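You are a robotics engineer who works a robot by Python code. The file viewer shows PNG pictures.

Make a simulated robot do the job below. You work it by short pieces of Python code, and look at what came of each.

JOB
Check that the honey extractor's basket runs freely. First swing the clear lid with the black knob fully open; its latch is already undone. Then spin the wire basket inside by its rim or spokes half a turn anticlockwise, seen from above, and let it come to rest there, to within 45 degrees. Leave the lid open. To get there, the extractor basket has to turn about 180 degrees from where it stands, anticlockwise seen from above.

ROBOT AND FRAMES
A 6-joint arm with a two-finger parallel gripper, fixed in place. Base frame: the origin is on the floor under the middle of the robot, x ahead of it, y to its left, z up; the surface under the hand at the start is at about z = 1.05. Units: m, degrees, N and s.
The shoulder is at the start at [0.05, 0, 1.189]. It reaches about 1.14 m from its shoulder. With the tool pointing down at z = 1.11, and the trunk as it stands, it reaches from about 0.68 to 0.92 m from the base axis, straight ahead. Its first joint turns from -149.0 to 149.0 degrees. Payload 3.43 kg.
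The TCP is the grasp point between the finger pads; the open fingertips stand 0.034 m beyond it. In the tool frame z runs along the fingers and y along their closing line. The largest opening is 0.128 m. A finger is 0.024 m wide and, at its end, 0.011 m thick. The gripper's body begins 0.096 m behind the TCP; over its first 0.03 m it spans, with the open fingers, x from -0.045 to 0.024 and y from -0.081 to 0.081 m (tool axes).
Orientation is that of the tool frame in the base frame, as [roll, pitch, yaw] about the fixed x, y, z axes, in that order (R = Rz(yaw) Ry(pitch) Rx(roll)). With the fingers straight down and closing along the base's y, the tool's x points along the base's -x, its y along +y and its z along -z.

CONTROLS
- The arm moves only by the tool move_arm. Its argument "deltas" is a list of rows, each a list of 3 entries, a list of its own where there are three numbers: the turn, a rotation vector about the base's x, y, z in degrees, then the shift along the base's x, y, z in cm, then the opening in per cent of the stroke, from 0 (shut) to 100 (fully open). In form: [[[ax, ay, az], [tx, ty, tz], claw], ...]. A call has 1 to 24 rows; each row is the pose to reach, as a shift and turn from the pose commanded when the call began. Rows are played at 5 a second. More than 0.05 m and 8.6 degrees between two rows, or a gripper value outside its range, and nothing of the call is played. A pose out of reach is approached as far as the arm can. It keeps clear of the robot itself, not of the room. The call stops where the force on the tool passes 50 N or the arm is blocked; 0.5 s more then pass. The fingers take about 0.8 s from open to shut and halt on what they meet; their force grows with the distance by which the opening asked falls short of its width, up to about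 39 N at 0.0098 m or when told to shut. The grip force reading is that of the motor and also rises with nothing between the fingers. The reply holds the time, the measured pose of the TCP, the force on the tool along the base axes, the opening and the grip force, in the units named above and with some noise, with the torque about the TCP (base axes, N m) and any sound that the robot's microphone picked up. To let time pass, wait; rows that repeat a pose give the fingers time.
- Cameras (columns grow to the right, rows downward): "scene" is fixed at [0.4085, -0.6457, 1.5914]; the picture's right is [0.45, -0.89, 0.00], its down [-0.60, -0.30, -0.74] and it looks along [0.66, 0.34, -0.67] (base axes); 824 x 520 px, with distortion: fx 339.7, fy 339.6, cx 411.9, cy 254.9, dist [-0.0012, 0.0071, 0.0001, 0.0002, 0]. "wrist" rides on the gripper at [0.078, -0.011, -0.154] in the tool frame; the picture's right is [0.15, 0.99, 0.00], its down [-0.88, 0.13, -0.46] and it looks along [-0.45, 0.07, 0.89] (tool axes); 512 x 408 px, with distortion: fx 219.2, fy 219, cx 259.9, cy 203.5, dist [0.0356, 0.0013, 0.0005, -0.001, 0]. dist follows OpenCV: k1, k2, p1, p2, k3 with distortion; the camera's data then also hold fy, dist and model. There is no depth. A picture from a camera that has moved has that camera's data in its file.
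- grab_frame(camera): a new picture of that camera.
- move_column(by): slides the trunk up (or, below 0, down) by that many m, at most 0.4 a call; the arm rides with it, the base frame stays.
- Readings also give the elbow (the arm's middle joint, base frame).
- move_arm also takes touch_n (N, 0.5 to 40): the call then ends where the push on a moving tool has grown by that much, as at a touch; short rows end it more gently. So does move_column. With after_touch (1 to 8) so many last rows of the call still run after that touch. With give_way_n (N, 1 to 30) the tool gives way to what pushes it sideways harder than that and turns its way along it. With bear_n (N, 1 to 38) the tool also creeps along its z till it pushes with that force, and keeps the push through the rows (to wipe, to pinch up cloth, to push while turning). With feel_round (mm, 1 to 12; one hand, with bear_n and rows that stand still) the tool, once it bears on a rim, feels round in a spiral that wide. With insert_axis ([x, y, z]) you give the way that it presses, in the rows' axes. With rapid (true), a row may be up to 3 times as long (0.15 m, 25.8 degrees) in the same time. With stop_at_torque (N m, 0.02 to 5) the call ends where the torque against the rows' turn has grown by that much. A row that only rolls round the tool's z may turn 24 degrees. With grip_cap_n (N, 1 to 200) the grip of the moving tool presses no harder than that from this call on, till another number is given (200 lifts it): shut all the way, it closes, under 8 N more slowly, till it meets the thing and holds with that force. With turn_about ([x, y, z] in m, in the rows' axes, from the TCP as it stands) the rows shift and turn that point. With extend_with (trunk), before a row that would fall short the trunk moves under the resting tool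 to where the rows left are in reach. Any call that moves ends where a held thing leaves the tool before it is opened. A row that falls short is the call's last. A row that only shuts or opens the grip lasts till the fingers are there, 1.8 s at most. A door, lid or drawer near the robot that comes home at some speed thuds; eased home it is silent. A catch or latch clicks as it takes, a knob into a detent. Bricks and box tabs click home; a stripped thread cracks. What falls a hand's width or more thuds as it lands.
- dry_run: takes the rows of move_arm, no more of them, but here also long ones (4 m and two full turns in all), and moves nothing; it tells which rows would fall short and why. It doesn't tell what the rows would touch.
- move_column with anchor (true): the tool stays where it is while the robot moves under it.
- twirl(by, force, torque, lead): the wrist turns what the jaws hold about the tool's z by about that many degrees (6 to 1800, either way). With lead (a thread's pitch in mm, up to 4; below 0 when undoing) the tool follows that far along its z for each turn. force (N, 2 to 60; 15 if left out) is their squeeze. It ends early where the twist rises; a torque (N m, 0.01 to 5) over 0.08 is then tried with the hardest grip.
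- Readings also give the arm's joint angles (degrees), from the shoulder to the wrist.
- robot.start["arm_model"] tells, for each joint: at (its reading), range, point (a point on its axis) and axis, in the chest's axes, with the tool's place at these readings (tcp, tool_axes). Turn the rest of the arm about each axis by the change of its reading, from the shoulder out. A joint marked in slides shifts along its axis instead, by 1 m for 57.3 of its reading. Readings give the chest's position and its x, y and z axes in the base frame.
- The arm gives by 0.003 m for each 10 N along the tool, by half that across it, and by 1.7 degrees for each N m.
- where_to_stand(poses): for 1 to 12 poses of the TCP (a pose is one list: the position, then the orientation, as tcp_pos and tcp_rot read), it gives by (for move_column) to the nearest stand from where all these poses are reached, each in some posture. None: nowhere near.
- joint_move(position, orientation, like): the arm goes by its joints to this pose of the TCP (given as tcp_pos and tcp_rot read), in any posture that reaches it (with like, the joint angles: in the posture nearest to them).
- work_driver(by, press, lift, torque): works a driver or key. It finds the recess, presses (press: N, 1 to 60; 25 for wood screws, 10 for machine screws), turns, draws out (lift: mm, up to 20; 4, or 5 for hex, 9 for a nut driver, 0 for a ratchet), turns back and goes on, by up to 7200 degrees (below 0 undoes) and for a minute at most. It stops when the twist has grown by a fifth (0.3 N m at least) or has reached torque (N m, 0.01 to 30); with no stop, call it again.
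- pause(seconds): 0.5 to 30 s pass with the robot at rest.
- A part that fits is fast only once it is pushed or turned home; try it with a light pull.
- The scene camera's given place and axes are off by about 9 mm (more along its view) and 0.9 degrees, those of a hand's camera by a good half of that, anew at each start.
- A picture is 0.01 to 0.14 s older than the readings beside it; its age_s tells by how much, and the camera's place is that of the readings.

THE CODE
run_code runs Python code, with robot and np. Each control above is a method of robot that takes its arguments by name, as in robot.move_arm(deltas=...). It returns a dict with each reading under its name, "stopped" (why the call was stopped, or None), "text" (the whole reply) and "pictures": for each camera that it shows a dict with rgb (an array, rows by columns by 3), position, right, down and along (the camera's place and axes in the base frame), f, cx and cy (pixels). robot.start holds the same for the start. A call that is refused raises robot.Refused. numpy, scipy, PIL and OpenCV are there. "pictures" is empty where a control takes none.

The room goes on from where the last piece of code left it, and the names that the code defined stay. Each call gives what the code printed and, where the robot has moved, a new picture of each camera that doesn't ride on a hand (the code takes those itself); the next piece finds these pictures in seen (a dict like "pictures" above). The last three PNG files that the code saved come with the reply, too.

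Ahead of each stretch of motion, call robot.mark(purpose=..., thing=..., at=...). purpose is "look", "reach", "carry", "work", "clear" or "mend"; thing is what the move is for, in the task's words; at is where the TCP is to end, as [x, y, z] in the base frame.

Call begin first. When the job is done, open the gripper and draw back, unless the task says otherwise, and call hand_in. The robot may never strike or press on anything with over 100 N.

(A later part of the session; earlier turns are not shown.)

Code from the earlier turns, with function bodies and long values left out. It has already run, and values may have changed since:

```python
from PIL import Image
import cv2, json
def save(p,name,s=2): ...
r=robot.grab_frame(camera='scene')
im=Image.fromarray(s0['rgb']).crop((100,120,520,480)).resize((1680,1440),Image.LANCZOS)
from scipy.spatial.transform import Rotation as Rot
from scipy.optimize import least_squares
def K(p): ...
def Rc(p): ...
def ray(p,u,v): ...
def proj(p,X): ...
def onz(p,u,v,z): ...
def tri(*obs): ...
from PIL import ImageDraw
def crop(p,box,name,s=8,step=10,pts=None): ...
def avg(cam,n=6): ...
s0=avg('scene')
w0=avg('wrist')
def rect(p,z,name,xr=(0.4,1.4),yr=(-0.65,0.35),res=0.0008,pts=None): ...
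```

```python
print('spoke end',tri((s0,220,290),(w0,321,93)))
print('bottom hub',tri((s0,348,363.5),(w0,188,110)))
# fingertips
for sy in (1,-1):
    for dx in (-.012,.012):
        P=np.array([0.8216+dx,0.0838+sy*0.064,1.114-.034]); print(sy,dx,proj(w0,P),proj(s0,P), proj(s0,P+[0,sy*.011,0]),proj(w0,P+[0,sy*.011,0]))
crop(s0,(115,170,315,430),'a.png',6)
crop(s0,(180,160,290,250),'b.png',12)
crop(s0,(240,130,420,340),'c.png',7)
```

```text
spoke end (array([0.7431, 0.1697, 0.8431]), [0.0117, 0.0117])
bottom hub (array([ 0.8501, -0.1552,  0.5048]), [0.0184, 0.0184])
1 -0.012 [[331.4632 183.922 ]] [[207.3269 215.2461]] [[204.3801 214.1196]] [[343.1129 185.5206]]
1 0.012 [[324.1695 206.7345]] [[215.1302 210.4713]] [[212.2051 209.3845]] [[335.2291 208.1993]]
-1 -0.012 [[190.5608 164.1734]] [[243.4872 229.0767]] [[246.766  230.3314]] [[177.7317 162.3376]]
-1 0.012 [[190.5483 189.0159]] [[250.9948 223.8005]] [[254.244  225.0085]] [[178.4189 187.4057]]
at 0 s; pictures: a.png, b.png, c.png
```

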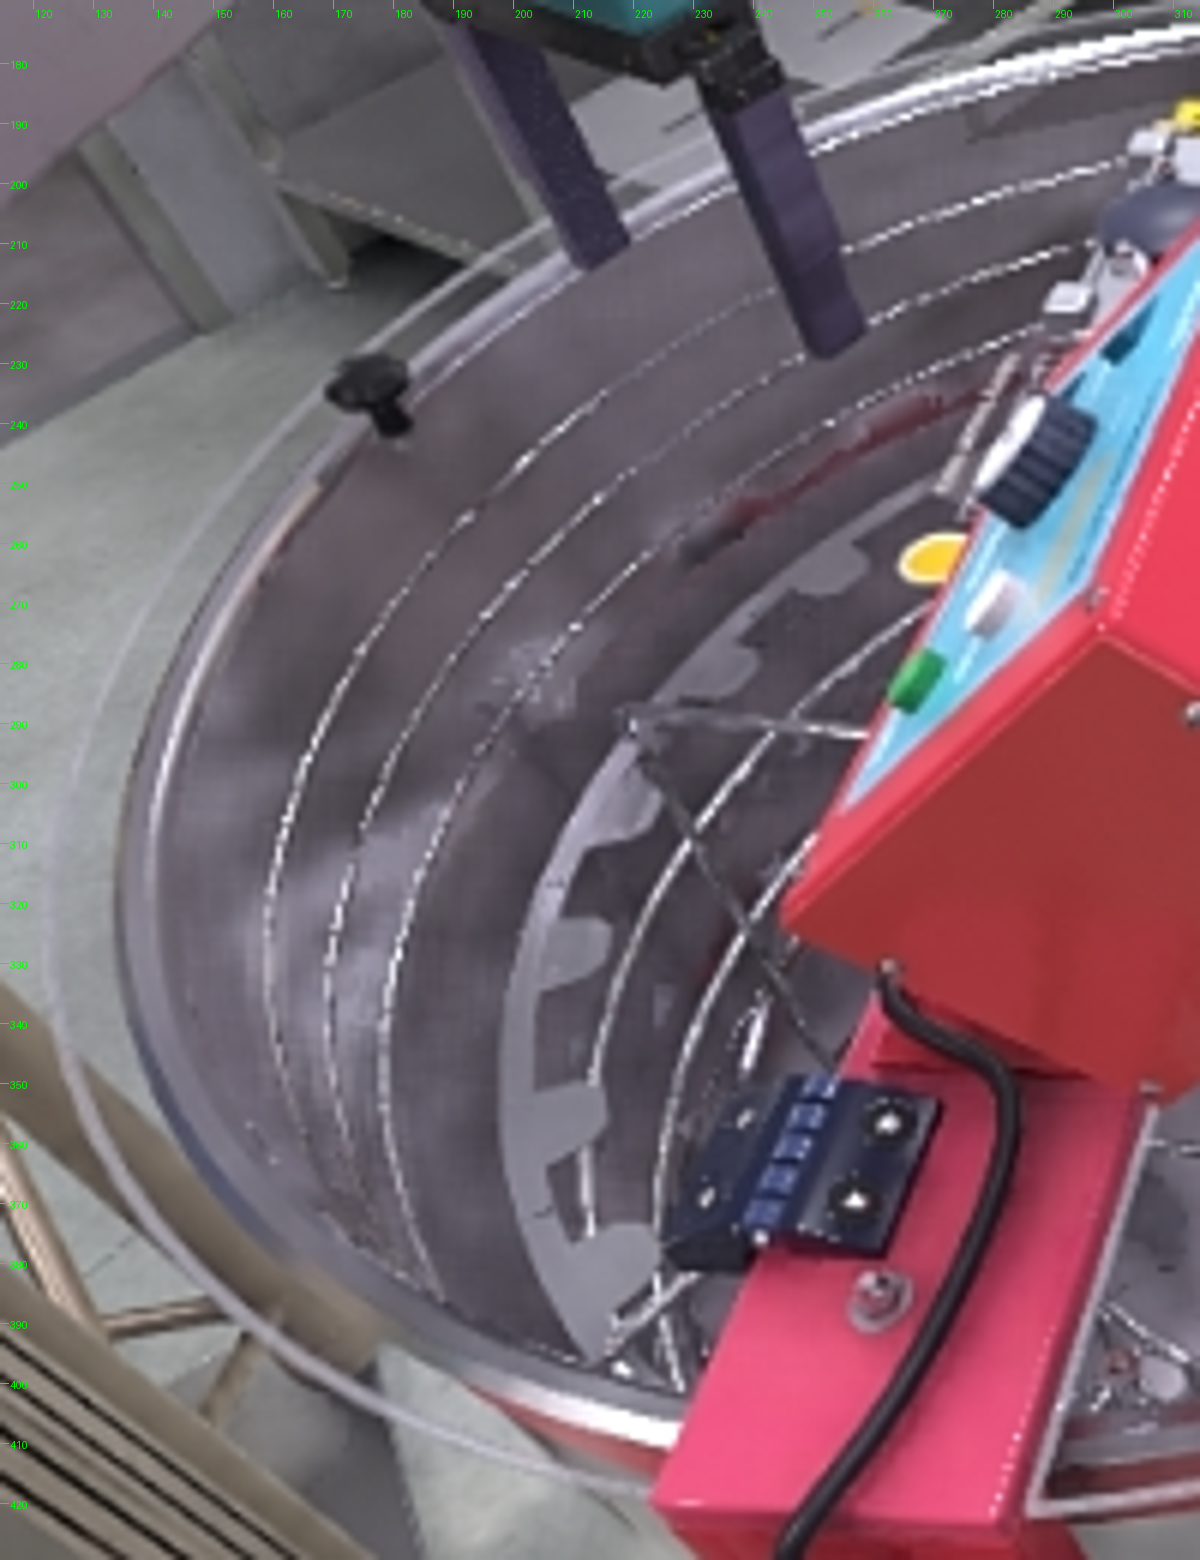

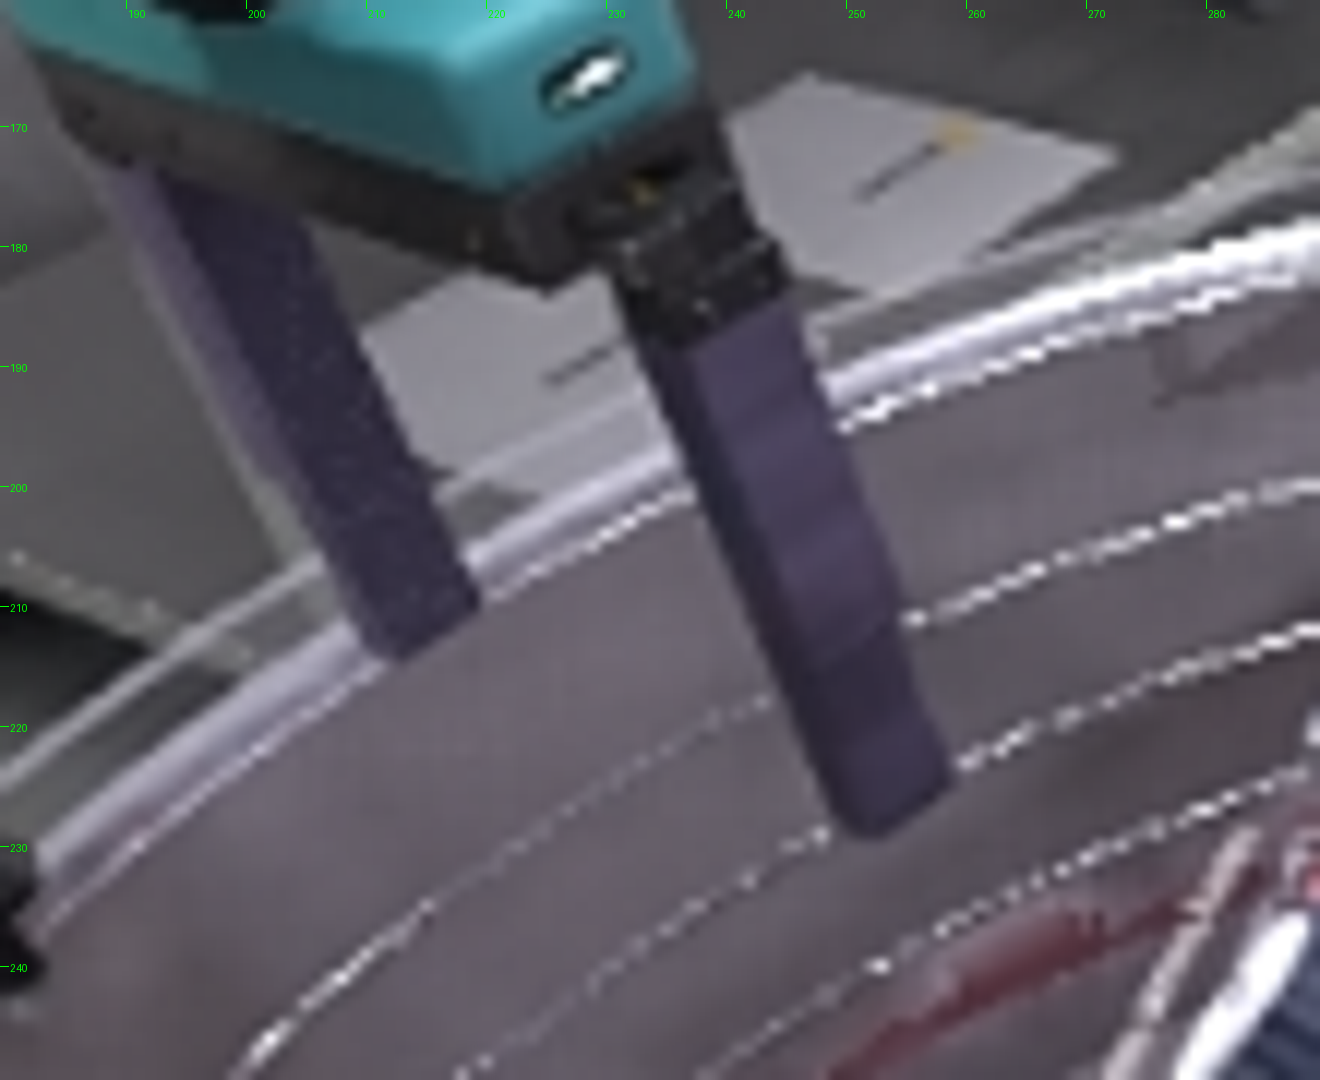

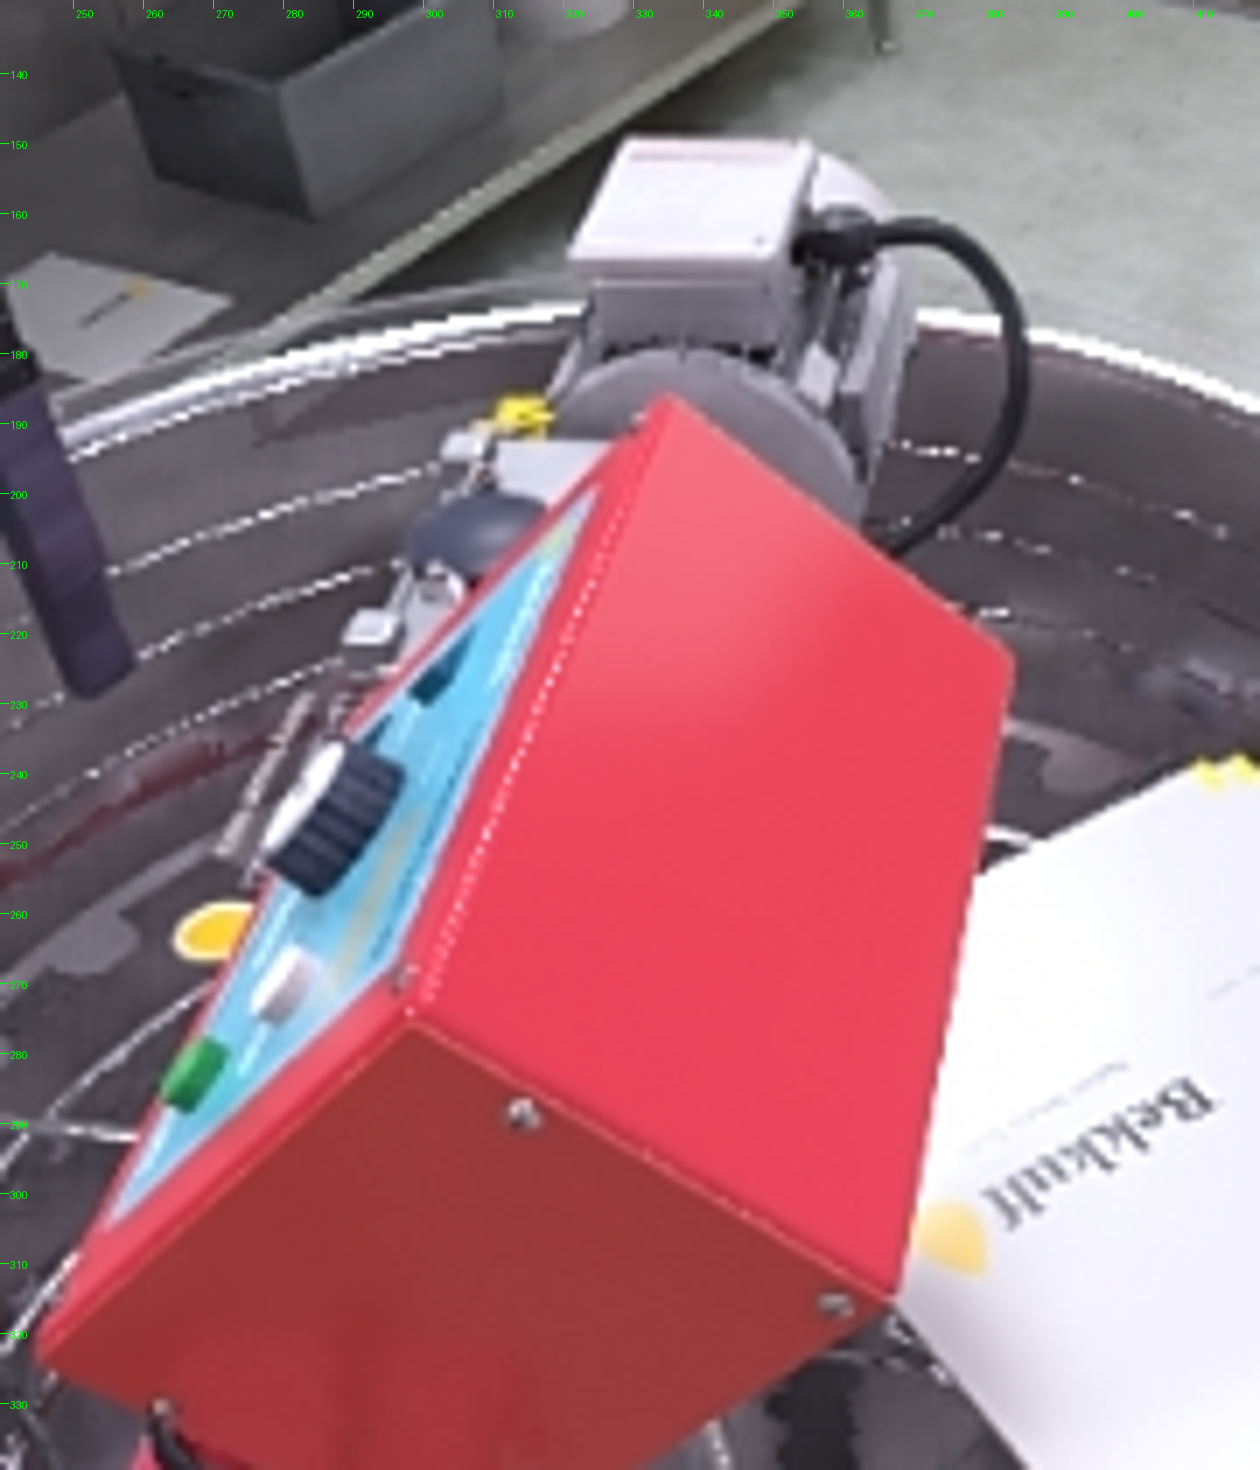

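```python
def corr(p,e):
    q=dict(p); R=Rc(p); R2=Rot.from_rotvec(np.radians(e[3:])).as_matrix()@R
    q['position']=np.array(p['position'])+R.T@np.array(e[:3]); q['right'],q['down'],q['along']=R2; return q
lidS=[(206.2,207.5),(181.2,223.3),(156.2,247),(139.5,268.7),(127,294.5),(122.8,319.5),(126.2,346.2),(139.5,373.7),(159.5,392),(184.5,407),(217.8,417.3),(485.7,269.5),(474.5,224.5),(449.5,195.7),(324.5,415.5),(374.5,395.7),(290,421)]
lidW=[(447,25),(443,55),(439.5,80),(435,105)]
rimW=[(299.5,0),(313.3,37),(320.7,74.5),(320.7,124.5),(313.3,162),(297,199.5),(274.5,225.7)]
rimS=[(267.8,250.3),(247.8,262),(231.2,277),(214.5,297),(202.8,319.5),(197.8,344.5),(201.2,372.8),(211.2,394.5)]
th=np.linspace(0,2*np.pi,721)
def circ(c,r,z,t=th): return np.stack([c[0]+r*np.cos(t),c[1]+r*np.sin(t),np.full(len(t),z)],1)
def cres(p,pts,c,r,z):
    out=[]
    for u,v in pts:
        X=onz(p,u,v,z); a=np.arctan2(X[1]-c[1],X[0]-c[0]); q=proj(p,circ(c,r,z,np.array([a,a+.001])))
        t=q[1]-q[0];t/=np.linalg.norm(t); d=np.array([u,v])-q[0]; out.append(t[0]*d[1]-t[1]*d[0])
    return out
def res(x):
    S=corr(s0,x[:6]);W=corr(w0,x[6:12]); c=x[12:14];zl,rl,zb,rb,psi,rk,zk,zh,zt,a1,rs,zs=x[14:26]; st=x[26:28]
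    n=np.array([-np.sin(psi),np.cos(psi)])
    r=list(x[:3]/.006)+list(x[3:6]/.6)+list(x[6:9]/.0035)+list(x[9:12]/.35)
    r+=cres(S,lidS,c,rl,zl-.002)+cres(W,lidW,c,rl,zl-.002)+cres(S,rimS,c,rb,zb)+cres(W,rimW,c,rb,zb)
    def pt(p,X,uv,s=1): r.extend((proj(p,X)[0]-uv)/s)
    k=c+rk*n
    pt(S,[*k,zk],(175.7,232.5),.7);pt(W,[*k,zk],(402,77.5),1)
    pt(S,[*k,zl],(180,240.3),.7)
    pt(S,[*c,zh],(348,363.5));pt(W,[*c,zh],(187,111),1.5);pt(W,[*c,zt],(127,132.5),1.5)
    pt(S,[*st,zl],(271.3,262.3));pt(W,[*st,zl],(83,83),2)
    e=[c[0]+rs*np.cos(a1),c[1]+rs*np.sin(a1),zs]; pt(S,e,(218,288.5)); pt(W,e,(321.5,93.5))
    e=[c[0]+rs*np.cos(a1-np.pi/3),c[1]+rs*np.sin(a1-np.pi/3),zs]; pt(W,e,(256.5,244.5),1.5)
    T=np.array([0.8216,0.0838,1.080])
    pt(S,T+[0,.064,0],(215.9,212.2),.7);pt(S,T+[0,-.075,0],(255.4,227),.7)
    pt(W,T+[-.0115,.064,0],(332.5,180.5),1.5);pt(W,T+[-.0115,-.064,0],(195,160.5),1.5)
    return np.array(r)
x0=np.r_[np.zeros(12),.86,-.165,1.05,.405,.84,.35,np.radians(23),.36,1.07,.5,.85,np.radians(110),.35,.85,.77,-.088]
f=least_squares(res,x0,x_scale='jac'); x=f.x; sd=np.sqrt(np.diag(np.linalg.inv(f.jac.T@f.jac)))
for nme,a,b in zip('sx sy sz sa sb sc wx wy wz wa wb wc cx cy zl rl zb rb psi rk zk zh zt a1 rs zs stx sty'.split(),x,sd): print(nme,round(a,4),round(b,4))
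print(f.fun.round(1)); print(np.degrees(x[18]),np.degrees(x[23]))
eS=x[:6];eW=x[6:12];S=corr(s0,eS);W=corr(w0,eW);C=x[12:14];psi=x[18]
ah=np.array([np.cos(psi),np.sin(psi),0]);nh=np.array([-np.sin(psi),np.cos(psi),0]);C3=np.r_[C,0]
def loc(X): d=np.array(X)-C3; return np.array([d@ah,d@nh,d[2]])
print('knob',C3+x[19]*nh)
for z in (1.05,1.06,1.07,1.08):
    print(z,'pin',loc(onz(S,241.3,375.7,z)),'pin far',loc(onz(S,252,350,z)),'beam corners',loc(onz(S,223,419.5,z)),loc(onz(S,282,424,z)),loc(onz(S,260.5,335,z)))
print('lid straight edge',loc(onz(W,0,50,1.05)),loc(onz(W,116,208,1.05)),loc(onz(S,286.5,421,1.05)),loc(onz(S,306.5,355,1.05)))
```

```text
sx -0.0023 0.0044
sy -0.0012 0.0035
sz 0.0029 0.0051
sa 0.507 0.2157
sb 0.6415 0.229
sc -0.4556 0.2428
wx -0.0019 0.0014
wy 0.003 0.0013
wz -0.0047 0.0017
wa 0.4776 0.248
wb 0.1372 0.275
wc 0.0343 0.2785
cx 0.8497 0.002
cy -0.1534 0.0019
zl 1.0473 0.0021
rl 0.4015 0.0026
zb 0.8387 0.0041
rb 0.3481 0.0026
psi 0.3655 0.006
rk 0.3553 0.0027
zk 1.072 0.0029
zh 0.5115 0.0083
zt 0.8666 0.0059
a1 1.8992 0.0069
rs 0.3459 0.0032
zs 0.8508 0.0053
stx 0.7654 0.0017
sty -0.0854 0.002
[-0.4 -0.2  0.5  0.8  1.1 -0.8 -0.5  0.8 -1.3  1.4  0.4  0.1 -0.6  0.4
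  0.1  0.3  0.5 -0.1 -0.5  0.3 -0.4  0.2  0.1 -0.1  0.2  1.7  1.  -1.8
  0.7 -0.5 -0.6  0.1  0.7 -0.6  0.5  0.1  0.4  0.6 -0.1 -0.5  0.1 -1.4
  0.6  1.1  0.4  0.2  0.3 -1.4 -0.6  0.1 -0.2  0.1  0.1 -0.1  0.5  0.1
 -0.   1.4  0.   0.1 -0.  -0.4 -0.1 -0.1 -0.2  0.4 -0.  -0.1 -0.5  0.4
  0.2 -0.4 -0.2 -0.8 -0.1 -0.4 -0.1 -0. ]
20.93888770709115 108.81881872188615
knob [0.7227 0.1784 0.    ]
1.05 pin [-0.3324  0.0275  1.05  ] pin far [-0.283   0.0317  1.05  ] beam corners [-0.4042  0.0214  1.05  ] [-0.4015 -0.0725  1.05  ] [-0.2508  0.0302  1.05  ]
1.06 pin [-0.3371  0.0214  1.06  ] pin far [-0.2886  0.0256  1.06  ] beam corners [-0.4075  0.0154  1.06  ] [-0.4049 -0.0767  1.06  ] [-0.257   0.0241  1.06  ]
1.07 pin [-0.3418  0.0154  1.07  ] pin far [-0.2942  0.0194  1.07  ] beam corners [-0.4109  0.0095  1.07  ] [-0.4083 -0.0809  1.07  ] [-0.2632  0.018   1.07  ]
1.08 pin [-0.3464  0.0093  1.08  ] pin far [-0.2998  0.0133  1.08  ] beam corners [-0.4142  0.0035  1.08  ] [-0.4117 -0.0851  1.08  ] [-0.2694  0.0119  1.08  ]
lid straight edge [-0.0864  0.0462  1.05  ] [0.0655 0.0576 1.05  ] [-0.3965 -0.0777  1.05  ] [-0.2832 -0.0705  1.05  ]
at 0 s; pictures: none, as the robot has not moved
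```

```python
knob=np.array([0.7227,0.1784,1.067])
psi=np.radians(24.5);ah=np.array([np.cos(psi),np.sin(psi),0]);nh=np.array([-np.sin(psi),np.cos(psi),0]);Z=np.array([0,0,1.])
def wor(a,n,z): return C3+a*ah+n*nh+z*Z
def onpl(p,u,v,P,N):
    o,d=ray(p,u,v);return o+d*((P-o)@N)/(d@N)
print('knob',loc(knob))
for z in (1.05,1.055,1.06,1.065):
    print(z,'pin',loc(onz(S,241.3,375.7,z)),'beam corners',loc(onz(S,223,419.5,z)),loc(onz(S,282,424,z)),loc(onz(S,260.5,335,z)),'bracket',loc(onz(S,260,347,z)),loc(onz(S,296,349,z)))
for a in (-.32,-.30,-.28):
    print(a,[loc(onpl(S,u,v,wor(a,0,0),ah))[1:] for u,v in [(244.5,322),(298,275),(367,315),(307,355)]])
sh=np.array([0.05,0,1.1886]);wc=np.array([0.8216,0.0838,1.360]);ax=(wc-sh)/np.linalg.norm(wc-sh);lf=np.cross(Z,ax);lf/=np.linalg.norm(lf);up=np.cross(ax,lf)
t=np.arange(0,.6,.02)[:,None]
pts=[(wc-t*ax,(255,0,0)),(wc-t*ax-.04*lf-.06*up,(0,255,0)),(wc-t*ax-.04*lf+.04*up,(0,0,255)),(wc-t*ax+.04*lf+.04*up,(255,255,0)),(wc-t[:13]*Z,(255,0,255))]
crop(S,(0,70,270,340),'a.png',5,20,pts)
crop(S,(0,200,270,520),'b.png',4,20)
```

```text
knob [0.022  0.3546 1.067 ]
1.05 pin [-0.3301  0.0481  1.05  ] beam corners [-0.4021  0.0464  1.05  ] [-0.4052 -0.0474  1.05  ] [-0.2485  0.0457  1.05  ] bracket [-0.2739  0.037   1.05  ] [-0.2756 -0.0303  1.05  ]
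1.055 pin [-0.3326  0.0452  1.055 ] beam corners [-0.4039  0.0436  1.055 ] [-0.4071 -0.0494  1.055 ] [-0.2517  0.0428  1.055 ] bracket [-0.2769  0.0342  1.055 ] [-0.2787 -0.0324  1.055 ]
1.06 pin [-0.3351  0.0423  1.06  ] beam corners [-0.4058  0.0407  1.06  ] [-0.4089 -0.0514  1.06  ] [-0.255  0.04   1.06 ] bracket [-0.28    0.0314  1.06  ] [-0.2817 -0.0346  1.06  ]
1.065 pin [-0.3376  0.0394  1.065 ] beam corners [-0.4076  0.0378  1.065 ] [-0.4107 -0.0534  1.065 ] [-0.2583  0.0371  1.065 ] bracket [-0.283   0.0286  1.065 ] [-0.2847 -0.0367  1.065 ]
-0.32 [array([-0.0033,  1.191 ]), array([-0.1061,  1.2917]), array([-0.1834,  1.2154]), array([-0.0755,  1.1065])]
-0.3 [array([0.015 , 1.1627]), array([-0.0951,  1.2706]), array([-0.1778,  1.1889]), array([-0.0623,  1.0723])]
-0.28 [array([0.0333, 1.1345]), array([-0.084 ,  1.2495]), array([-0.1722,  1.1624]), array([-0.049 ,  1.0381])]
at 0 s; pictures: a.png, b.png
```

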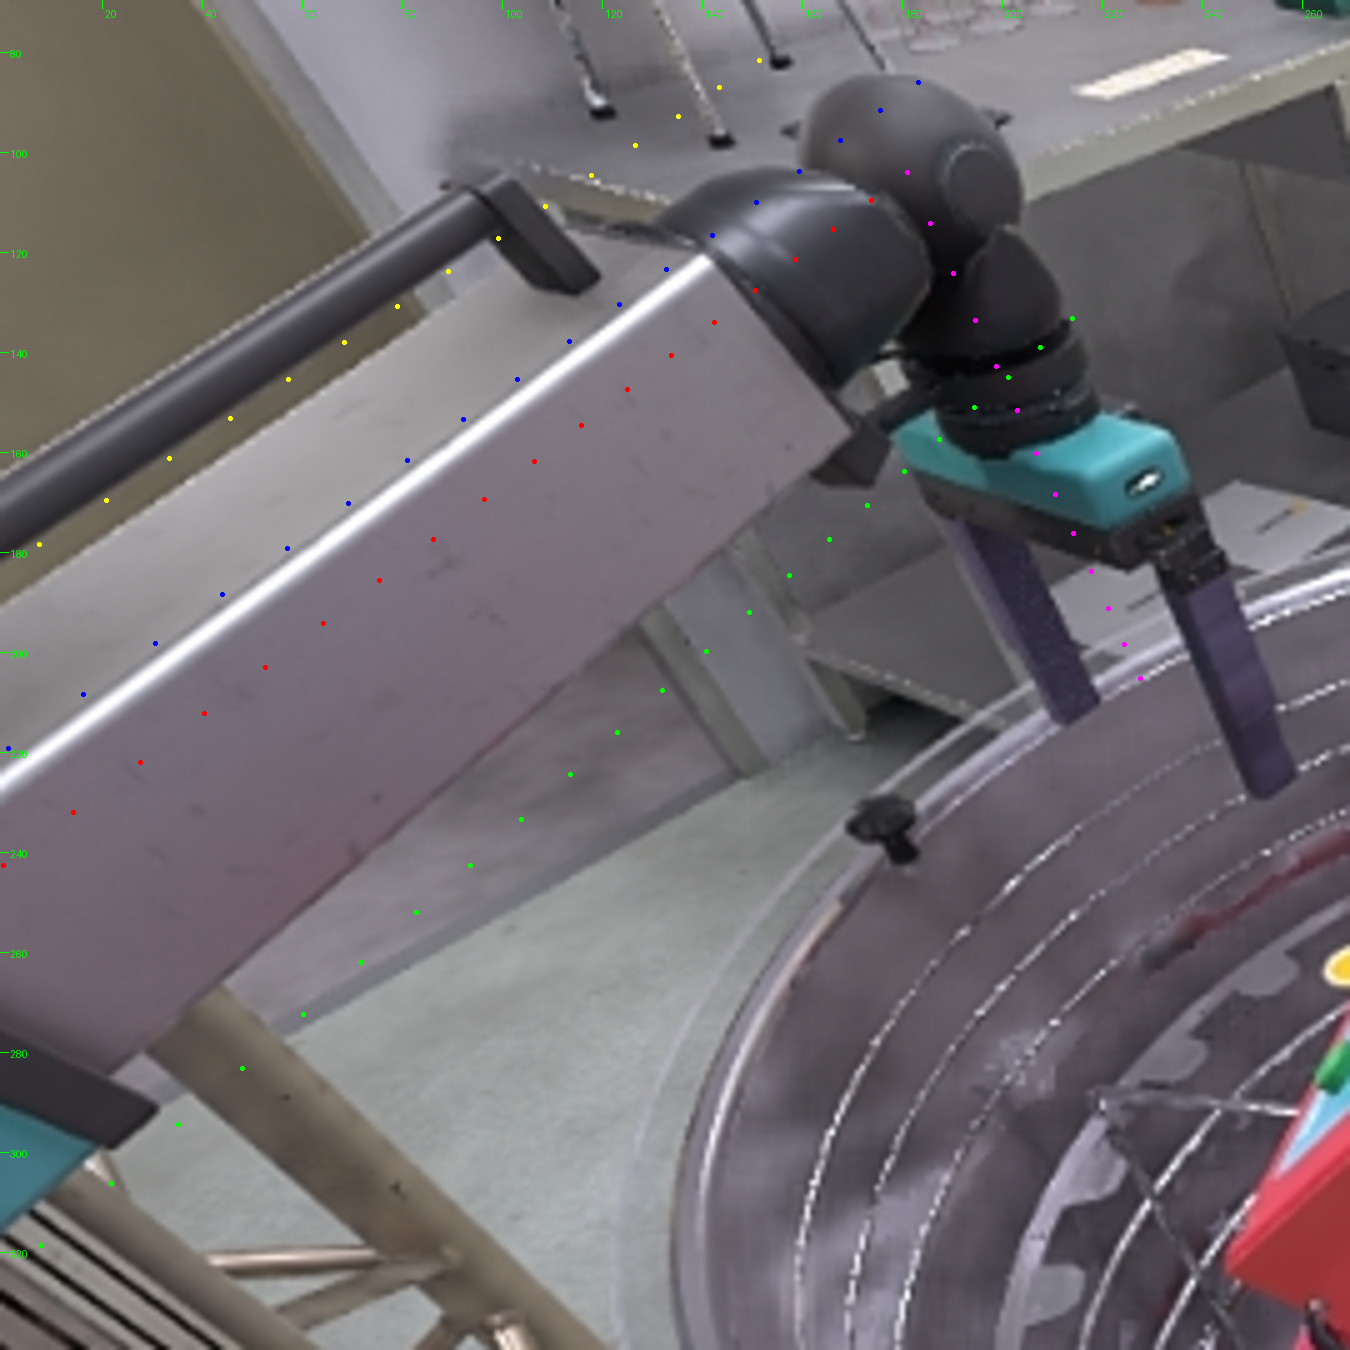

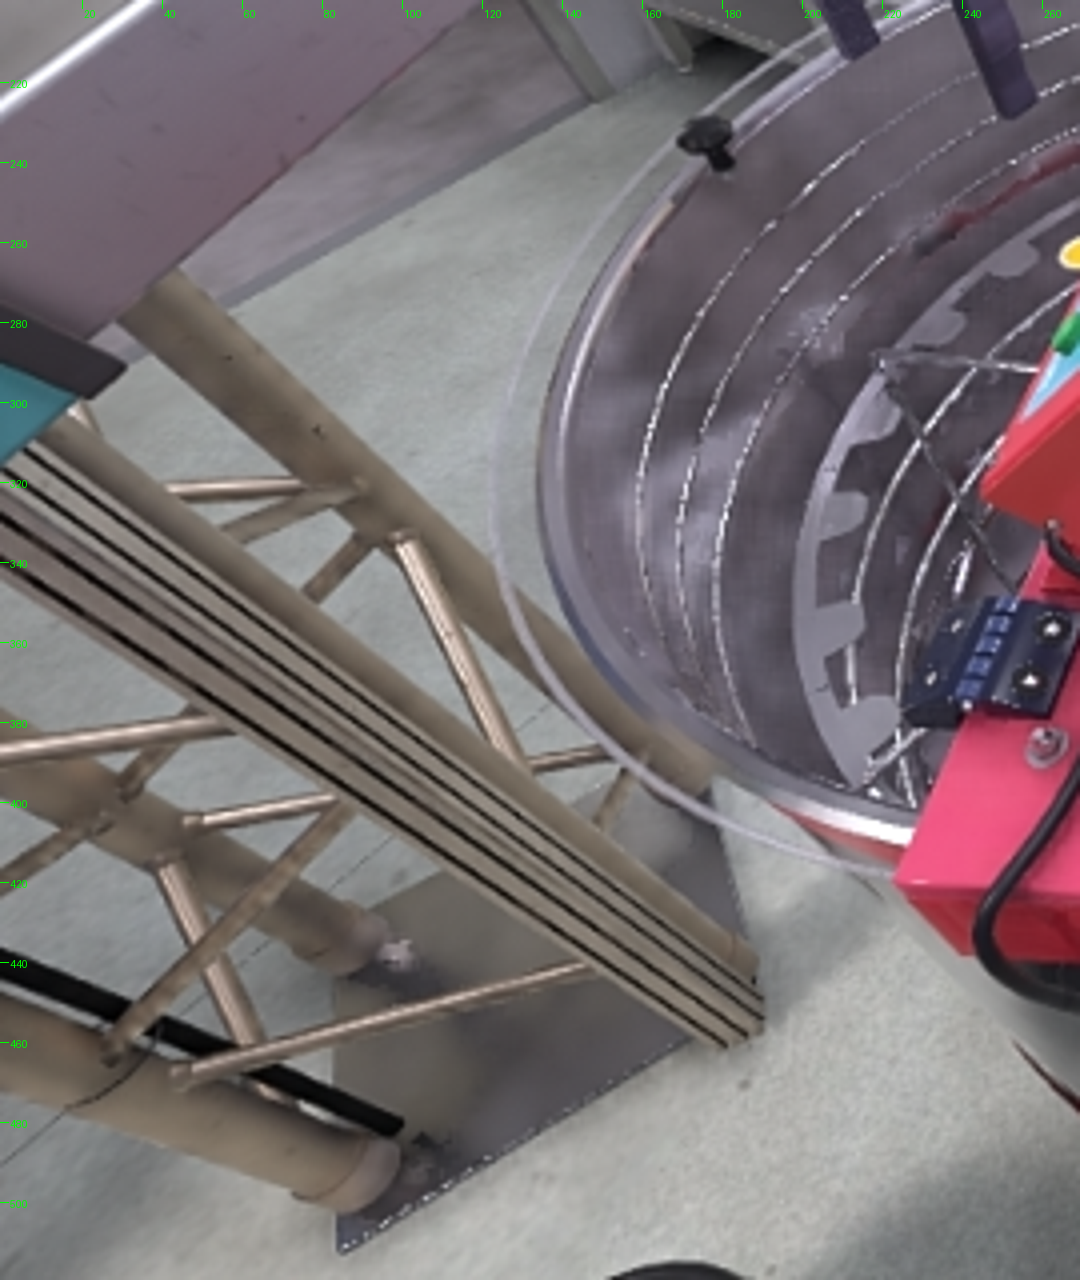

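```python
# arm section
def edge_res(x):
    w,h1,h0=x;r=[]
    for (u,v),off in [((140,121),(-w,h1)),((1,225),(-w,h1)),((100,122),(w,h1)),((1,189),(w,h1)),((160,164),(-w,-h0)),((25,282),(-w,-h0))]:
        o,d=ray(S,u,v);P=wc+off[0]*lf+off[1]*up;n=np.cross(d,ax);r.append((P-o)@n/np.linalg.norm(n))
    return r
print('arm box',least_squares(edge_res,[.03,.05,.05]).x)
for w in (.04,.05,.06):
    P=onpl(S,31,291,wc-w*lf,lf)-sh;print('sleeve',P@ax,P@up)
HN,HZ=0.044,1.057
H=wor(0,HN,HZ)
def Rl(t): return Rot.from_rotvec(ah*np.radians(t)).as_matrix()
def gpose(t,beta,gam,d=.011,kn=None):
    kn=knob if kn is None else kn
    b,g=np.radians([beta,gam]); e=np.cos(g)*nh-np.sin(g)*ah
    z=-(np.cos(b)*e+np.sin(b)*Z); xx=np.sin(b)*e-np.cos(b)*Z; R=Rl(t)@np.stack([xx,np.cross(z,xx),z],1)
    k=H+Rl(t)@(kn-H); return k-R[:,2]*(.034-d),R
def ik(p,R,shz=1.1886):
    w=p-R[:,2]*.246;v=w-[.05,0,shz];L=np.linalg.norm(v);a=v/L;l=np.cross(Z,a);l/=np.linalg.norm(l);u=np.cross(a,l)
    z=R[:,2];q5=-np.degrees(np.arccos(z@a));q4=np.degrees(np.arctan2(z@l,-z@u))
    y=np.cross(a,z);y/=np.linalg.norm(y);q6=np.degrees(np.arctan2(np.cross(y,R[:,1])@z,y@R[:,1]))
    return dict(w=w,L=L,a=a,l=l,u=u,q=np.array([q4,q5,q6]))
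def boxpts(lo,hi,st=.012):
    g=np.meshgrid(*[np.linspace(l,h,max(2,int((h-l)/st)+1)) for l,h in zip(lo,hi)],indexing='ij');P=np.stack([q.ravel() for q in g],1)
    return P[np.any(np.isclose(P,lo)|np.isclose(P,hi),1)]
sph=np.random.default_rng(0).normal(size=(150,3));sph/=np.linalg.norm(sph,axis=1)[:,None]
def body(p,R,op=.03,shz=1.1886):
    k=ik(p,R,shz);A=np.stack([k['a'],k['l'],k['u']]);s=np.array([.05,0,shz])
    arm=np.vstack([s+boxpts([.3,-.035,-.052],[k['L']-.11,.035,.052])@A,s+boxpts([.25,-.06,-.09],[.34,.06,.08])@A]+[k['w']-t*k['a']+.055*sph for t in (0,.04,.08)])
    hand=np.vstack([p+boxpts([-.045,-.081,-.15],[.026,.081,-.096])@R.T]+[k['w']+t*R[:,2]+.048*sph for t in (.04,.08)])
    cam=p+boxpts([.055,-.036,-.185],[.103,.016,-.143])@R.T
    fin=p+np.vstack([boxpts([-.012,op/2,-.096],[.012,op/2+.014,.034],.006),boxpts([-.012,-op/2-.014,-.096],[.012,-op/2,.034],.006)])@R.T
    return dict(arm=arm,hand=hand,cam=cam,fin=fin)
def dlid(P,t):
    Q=(P-H)@Rl(t)+H-C3; r=np.hypot(Q[:,0],Q[:,1]); n=Q@nh
    return np.sqrt(np.maximum(r-.403,0)**2+np.maximum(.05-n,0)**2+np.maximum(np.abs(Q[:,2]-1.0455)-.002,0)**2).min()
for shz in (1.1886,1.232):
  for gam in (40,50,60):
    print('shz',shz,'gam',gam)
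    for t,b in [(0,60),(30,50),(60,35),(90,18),(105,12),(115,10)]:
        p,R=gpose(t,b,gam);k=ik(p,R,shz);B=body(p,R,.03,shz)
        print('  ',t,b,'L %.3f'%k['L'],k['q'].round(0),{n:round(dlid(P,t),3) for n,P in B.items()})
```

```text
arm box [0.0377 0.0347 0.0382]
sleeve 0.3964206883675334 -0.052446627615765094
sleeve 0.395981677163217 -0.046445801012101384
sleeve 0.39554266595890064 -0.040444974408437674
shz 1.1886 gam 40
   0 60 L 0.610 [-22. -80.  49.] {'arm': np.float64(0.158), 'hand': np.float64(0.11), 'cam': np.float64(0.134), 'fin': np.float64(0.004)}
   30 50 L 0.656 [  4. -91.  43.] {'arm': np.float64(0.119), 'hand': np.float64(0.094), 'cam': np.float64(0.118), 'fin': np.float64(0.003)}
   60 35 L 0.734 [ 26. -96.  45.] {'arm': np.float64(0.102), 'hand': np.float64(0.066), 'cam': np.float64(0.097), 'fin': np.float64(0.003)}
   90 18 L 0.827 [ 41. -98.  51.] {'arm': np.float64(0.073), 'hand': np.float64(0.033), 'cam': np.float64(0.079), 'fin': np.float64(0.005)}
   105 12 L 0.881 [  48. -100.   55.] {'arm': np.float64(0.059), 'hand': np.float64(0.021), 'cam': np.float64(0.076), 'fin': np.float64(0.005)}
   115 10 L 0.920 [  54. -102.   58.] {'arm': np.float64(0.048), 'hand': np.float64(0.018), 'cam': np.float64(0.075), 'fin': np.float64(0.006)}
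shz 1.1886 gam 50
   0 60 L 0.594 [-18. -77.  37.] {'arm': np.float64(0.155), 'hand': np.float64(0.11), 'cam': np.float64(0.124), 'fin': np.float64(0.004)}
   30 50 L 0.637 [ 10. -87.  33.] {'arm': np.float64(0.116), 'hand': np.float64(0.094), 'cam': np.float64(0.104), 'fin': np.float64(0.003)}
   60 35 L 0.709 [ 33. -91.  37.] {'arm': np.float64(0.092), 'hand': np.float64(0.066), 'cam': np.float64(0.079), 'fin': np.float64(0.003)}
   90 18 L 0.793 [ 48. -91.  47.] {'arm': np.float64(0.062), 'hand': np.float64(0.032), 'cam': np.float64(0.06), 'fin': np.float64(0.005)}
   105 12 L 0.844 [ 55. -92.  52.] {'arm': np.float64(0.05), 'hand': np.float64(0.019), 'cam': np.float64(0.056), 'fin': np.float64(0.005)}
   115 10 L 0.881 [ 60. -94.  56.] {'arm': np.float64(0.04), 'hand': np.float64(0.015), 'cam': np.float64(0.055), 'fin': np.float64(0.006)}
shz 1.1886 gam 60
   0 60 L 0.583 [-13. -74.  26.] {'arm': np.float64(0.151), 'hand': np.float64(0.11), 'cam': np.float64(0.116), 'fin': np.float64(0.004)}
   30 50 L 0.624 [ 17. -84.  22.] {'arm': np.float64(0.112), 'hand': np.float64(0.094), 'cam': np.float64(0.091), 'fin': np.float64(0.003)}
   60 35 L 0.688 [ 41. -86.  29.] {'arm': np.float64(0.08), 'hand': np.float64(0.066), 'cam': np.float64(0.058), 'fin': np.float64(0.003)}
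   90 18 L 0.762 [ 56. -84.  41.] {'arm': np.float64(0.048), 'hand': np.float64(0.032), 'cam': np.float64(0.037), 'fin': np.float64(0.005)}
   105 12 L 0.809 [ 61. -85.  48.] {'arm': np.float64(0.036), 'hand': np.float64(0.019), 'cam': np.float64(0.033), 'fin': np.float64(0.005)}
   115 10 L 0.844 [ 66. -86.  52.] {'arm': np.float64(0.027), 'hand': np.float64(0.015), 'cam': np.float64(0.032), 'fin': np.float64(0.006)}
shz 1.232 gam 40
   0 60 L 0.604 [-23. -77.  50.] {'arm': np.float64(0.173), 'hand': np.float64(0.11), 'cam': np.float64(0.134), 'fin': np.float64(0.004)}
   30 50 L 0.639 [  4. -87.  43.] {'arm': np.float64(0.131), 'hand': np.float64(0.094), 'cam': np.float64(0.118), 'fin': np.float64(0.003)}
   60 35 L 0.714 [ 25. -93.  44.] {'arm': np.float64(0.111), 'hand': np.float64(0.066), 'cam': np.float64(0.097), 'fin': np.float64(0.003)}
   90 18 L 0.808 [ 41. -96.  50.] {'arm': np.float64(0.081), 'hand': np.float64(0.033), 'cam': np.float64(0.079), 'fin': np.float64(0.005)}
   105 12 L 0.865 [ 48. -98.  53.] {'arm': np.float64(0.067), 'hand': np.float64(0.021), 'cam': np.float64(0.076), 'fin': np.float64(0.005)}
   115 10 L 0.906 [  54. -101.   56.] {'arm': np.float64(0.056), 'hand': np.float64(0.018), 'cam': np.float64(0.075), 'fin': np.float64(0.006)}
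shz 1.232 gam 50
   0 60 L 0.588 [-18. -73.  39.] {'arm': np.float64(0.17), 'hand': np.float64(0.11), 'cam': np.float64(0.124), 'fin': np.float64(0.004)}
   30 50 L 0.621 [ 10. -83.  32.] {'arm': np.float64(0.129), 'hand': np.float64(0.094), 'cam': np.float64(0.104), 'fin': np.float64(0.003)}
   60 35 L 0.689 [ 33. -88.  35.] {'arm': np.float64(0.101), 'hand': np.float64(0.066), 'cam': np.float64(0.079), 'fin': np.float64(0.003)}
   90 18 L 0.775 [ 48. -89.  45.] {'arm': np.float64(0.07), 'hand': np.float64(0.032), 'cam': np.float64(0.06), 'fin': np.float64(0.005)}
   105 12 L 0.829 [ 54. -91.  50.] {'arm': np.float64(0.057), 'hand': np.float64(0.019), 'cam': np.float64(0.056), 'fin': np.float64(0.005)}
   115 10 L 0.869 [ 60. -93.  53.] {'arm': np.float64(0.047), 'hand': np.float64(0.015), 'cam': np.float64(0.055), 'fin': np.float64(0.006)}
shz 1.232 gam 60
   0 60 L 0.576 [-13. -70.  27.] {'arm': np.float64(0.166), 'hand': np.float64(0.11), 'cam': np.float64(0.116), 'fin': np.float64(0.004)}
   30 50 L 0.607 [ 17. -80.  21.] {'arm': np.float64(0.125), 'hand': np.float64(0.094), 'cam': np.float64(0.091), 'fin': np.float64(0.003)}
   60 35 L 0.669 [ 41. -84.  26.] {'arm': np.float64(0.089), 'hand': np.float64(0.066), 'cam': np.float64(0.058), 'fin': np.float64(0.003)}
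   90 18 L 0.746 [ 56. -83.  39.] {'arm': np.float64(0.054), 'hand': np.float64(0.032), 'cam': np.float64(0.037), 'fin': np.float64(0.005)}
   105 12 L 0.795 [ 62. -83.  45.] {'arm': np.float64(0.043), 'hand': np.float64(0.019), 'cam': np.float64(0.033), 'fin': np.float64(0.005)}
   115 10 L 0.832 [ 66. -85.  50.] {'arm': np.float64(0.034), 'hand': np.float64(0.015), 'cam': np.float64(0.032), 'fin': np.float64(0.006)}
at 0 s; pictures: none, as the robot has not moved
```

```python
def pose_of(r): return np.array(r['tcp_pos']),Rot.from_euler('xyz',r['tcp_rot'],degrees=True).as_matrix()
cmd=list(pose_of(robot.start))
def rows_of(path,base=None):
    p0,R0=cmd if base is None else base
    return [[np.degrees(Rot.from_matrix(R@R0.T).as_rotvec()).round(3).tolist(),((p-p0)*100).round(3).tolist(),float(round(c,2))] for p,R,c in path]
def go(path,**kw):
    global last
    r=robot.move_arm(deltas=rows_of(path),**kw); last=r; print(r['text'])
    p,R=pose_of(r)
    if r['stopped'] or 'give_way_n' in kw or np.linalg.norm(p-path[-1][0])>.006: cmd[:]=[p,R]
    else: cmd[:]=[path[-1][0],path[-1][1]]
    print('err',p-path[-1][0],np.degrees(Rot.from_matrix(R@path[-1][1].T).as_rotvec()))
    return r
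def slerp(R0,R1,s): return Rot.from_rotvec(Rot.from_matrix(R1@R0.T).as_rotvec()*s).as_matrix()@R0
def ease(s): return s*s*(3-2*s)
pg,Rg=gpose(0,48,50); pp=pg-Rg[:,2]*.045
N=9
path=[]
for i in range(1,N+1):
    s=.5*ease(i/N)+.5*i/N
    path.append((cmd[0]+(pp-cmd[0])*s+Z*.018*np.sin(np.pi*s),slerp(cmd[1],Rg,s),100-55*s))
for p,R,c in path:
    B=body(p,R,c*.00128);print(p,round(ik(p,R)['L'],3),ik(p,R)['q'].round(),round(B['fin'][:,2].min(),3))
print(robot.dry_run(deltas=rows_of(path+[(pg,Rg,45)]+[(*gpose(t,48-30*t/110,50),20) for t in range(10,120,10)]))['text'])
```

```text
[0.8112 0.0916 1.1183] 0.774 [  -1. -100.    8.] 1.083
[0.7967 0.1024 1.124 ] 0.746 [ -2. -97.  11.] 1.088
[0.7793 0.1154 1.1295] 0.712 [ -4. -93.  14.] 1.092
[0.7601 0.1298 1.1331] 0.675 [ -7. -89.  18.] 1.095
[0.7403 0.1446 1.1336] 0.638 [-11. -84.  23.] 1.096
[0.7211 0.1589 1.1309] 0.604 [-15. -80.  29.] 1.094
[0.7037 0.172  1.1263] 0.575 [-20. -76.  34.] 1.091
[0.6892 0.1828 1.1214] 0.552 [-25. -73.  40.] 1.087
[0.6789 0.1906 1.1175] 0.537 [-28. -71.  44.] 1.084
every row is in reach
at 0 s; pictures: scene
```

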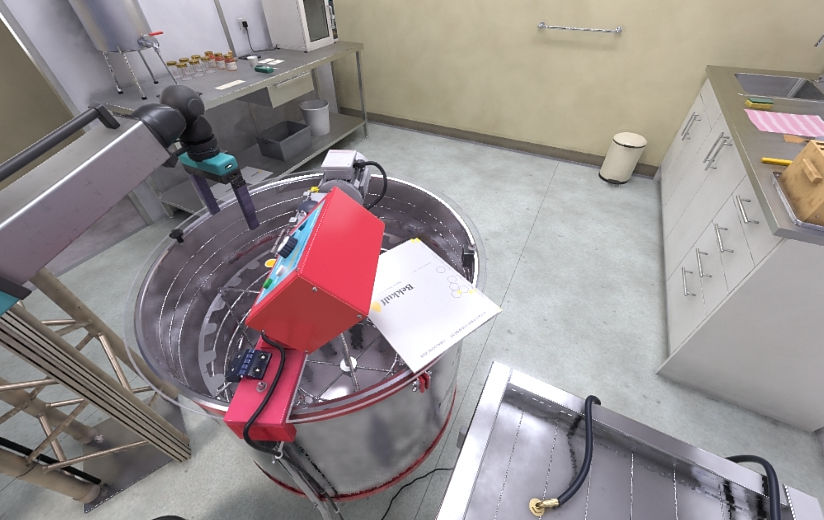

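```python
robot.mark(purpose='reach',thing='black knob of the clear lid',at=pg.round(3).tolist())
r=go(path)
w1=avg('wrist');s1=avg('scene');W1=corr(w1,eW);S1=corr(s1,eS);r1=r
kp=[(circ(knob,.015,1.070,th[::24]),(255,0,0)),(circ(knob,.007,1.0473,th[::48]),(0,255,0))]
crop(W1,(0,0,512,408),'a.png',3,20); u,v=proj(W1,knob)[0].astype(int); crop(W1,(u-50,v-45,u+50,v+55),'b.png',12,10,kp)
```

```text
t: 2.4
tcp_pos: [0.6788, 0.1901, 1.1172]
tcp_rot: [179.9, 41.9, 164.5]
ft_force: [-0.7, 0.9, -0.1]
moment: [-0.06, -0.05, 0.03]
gripper_width: 0.0582
grasp_force: 0.0
joint angles: [-26.5, 101.9, 0.0, 1.0, -28.2, -70.4, 43.9]
elbow: [0.4314, 0.1913, 1.28]
joints allow a turn about the tool's z of: [120.0, -210.0]
trunk travel left (down, up): [-0.664, 0.046]
chest position: [-0.0005, -0.0004, 1.1884]
chest axes: [[1.0, 0.0, 0.0], [0.0, 1.0, 0.0001], [0.0, -0.0001, 1.0]]
err [-0.0001 -0.0005 -0.0003] [0.0984 0.0765 0.0668]
at 2 s; pictures: scene, a.png, b.png
```

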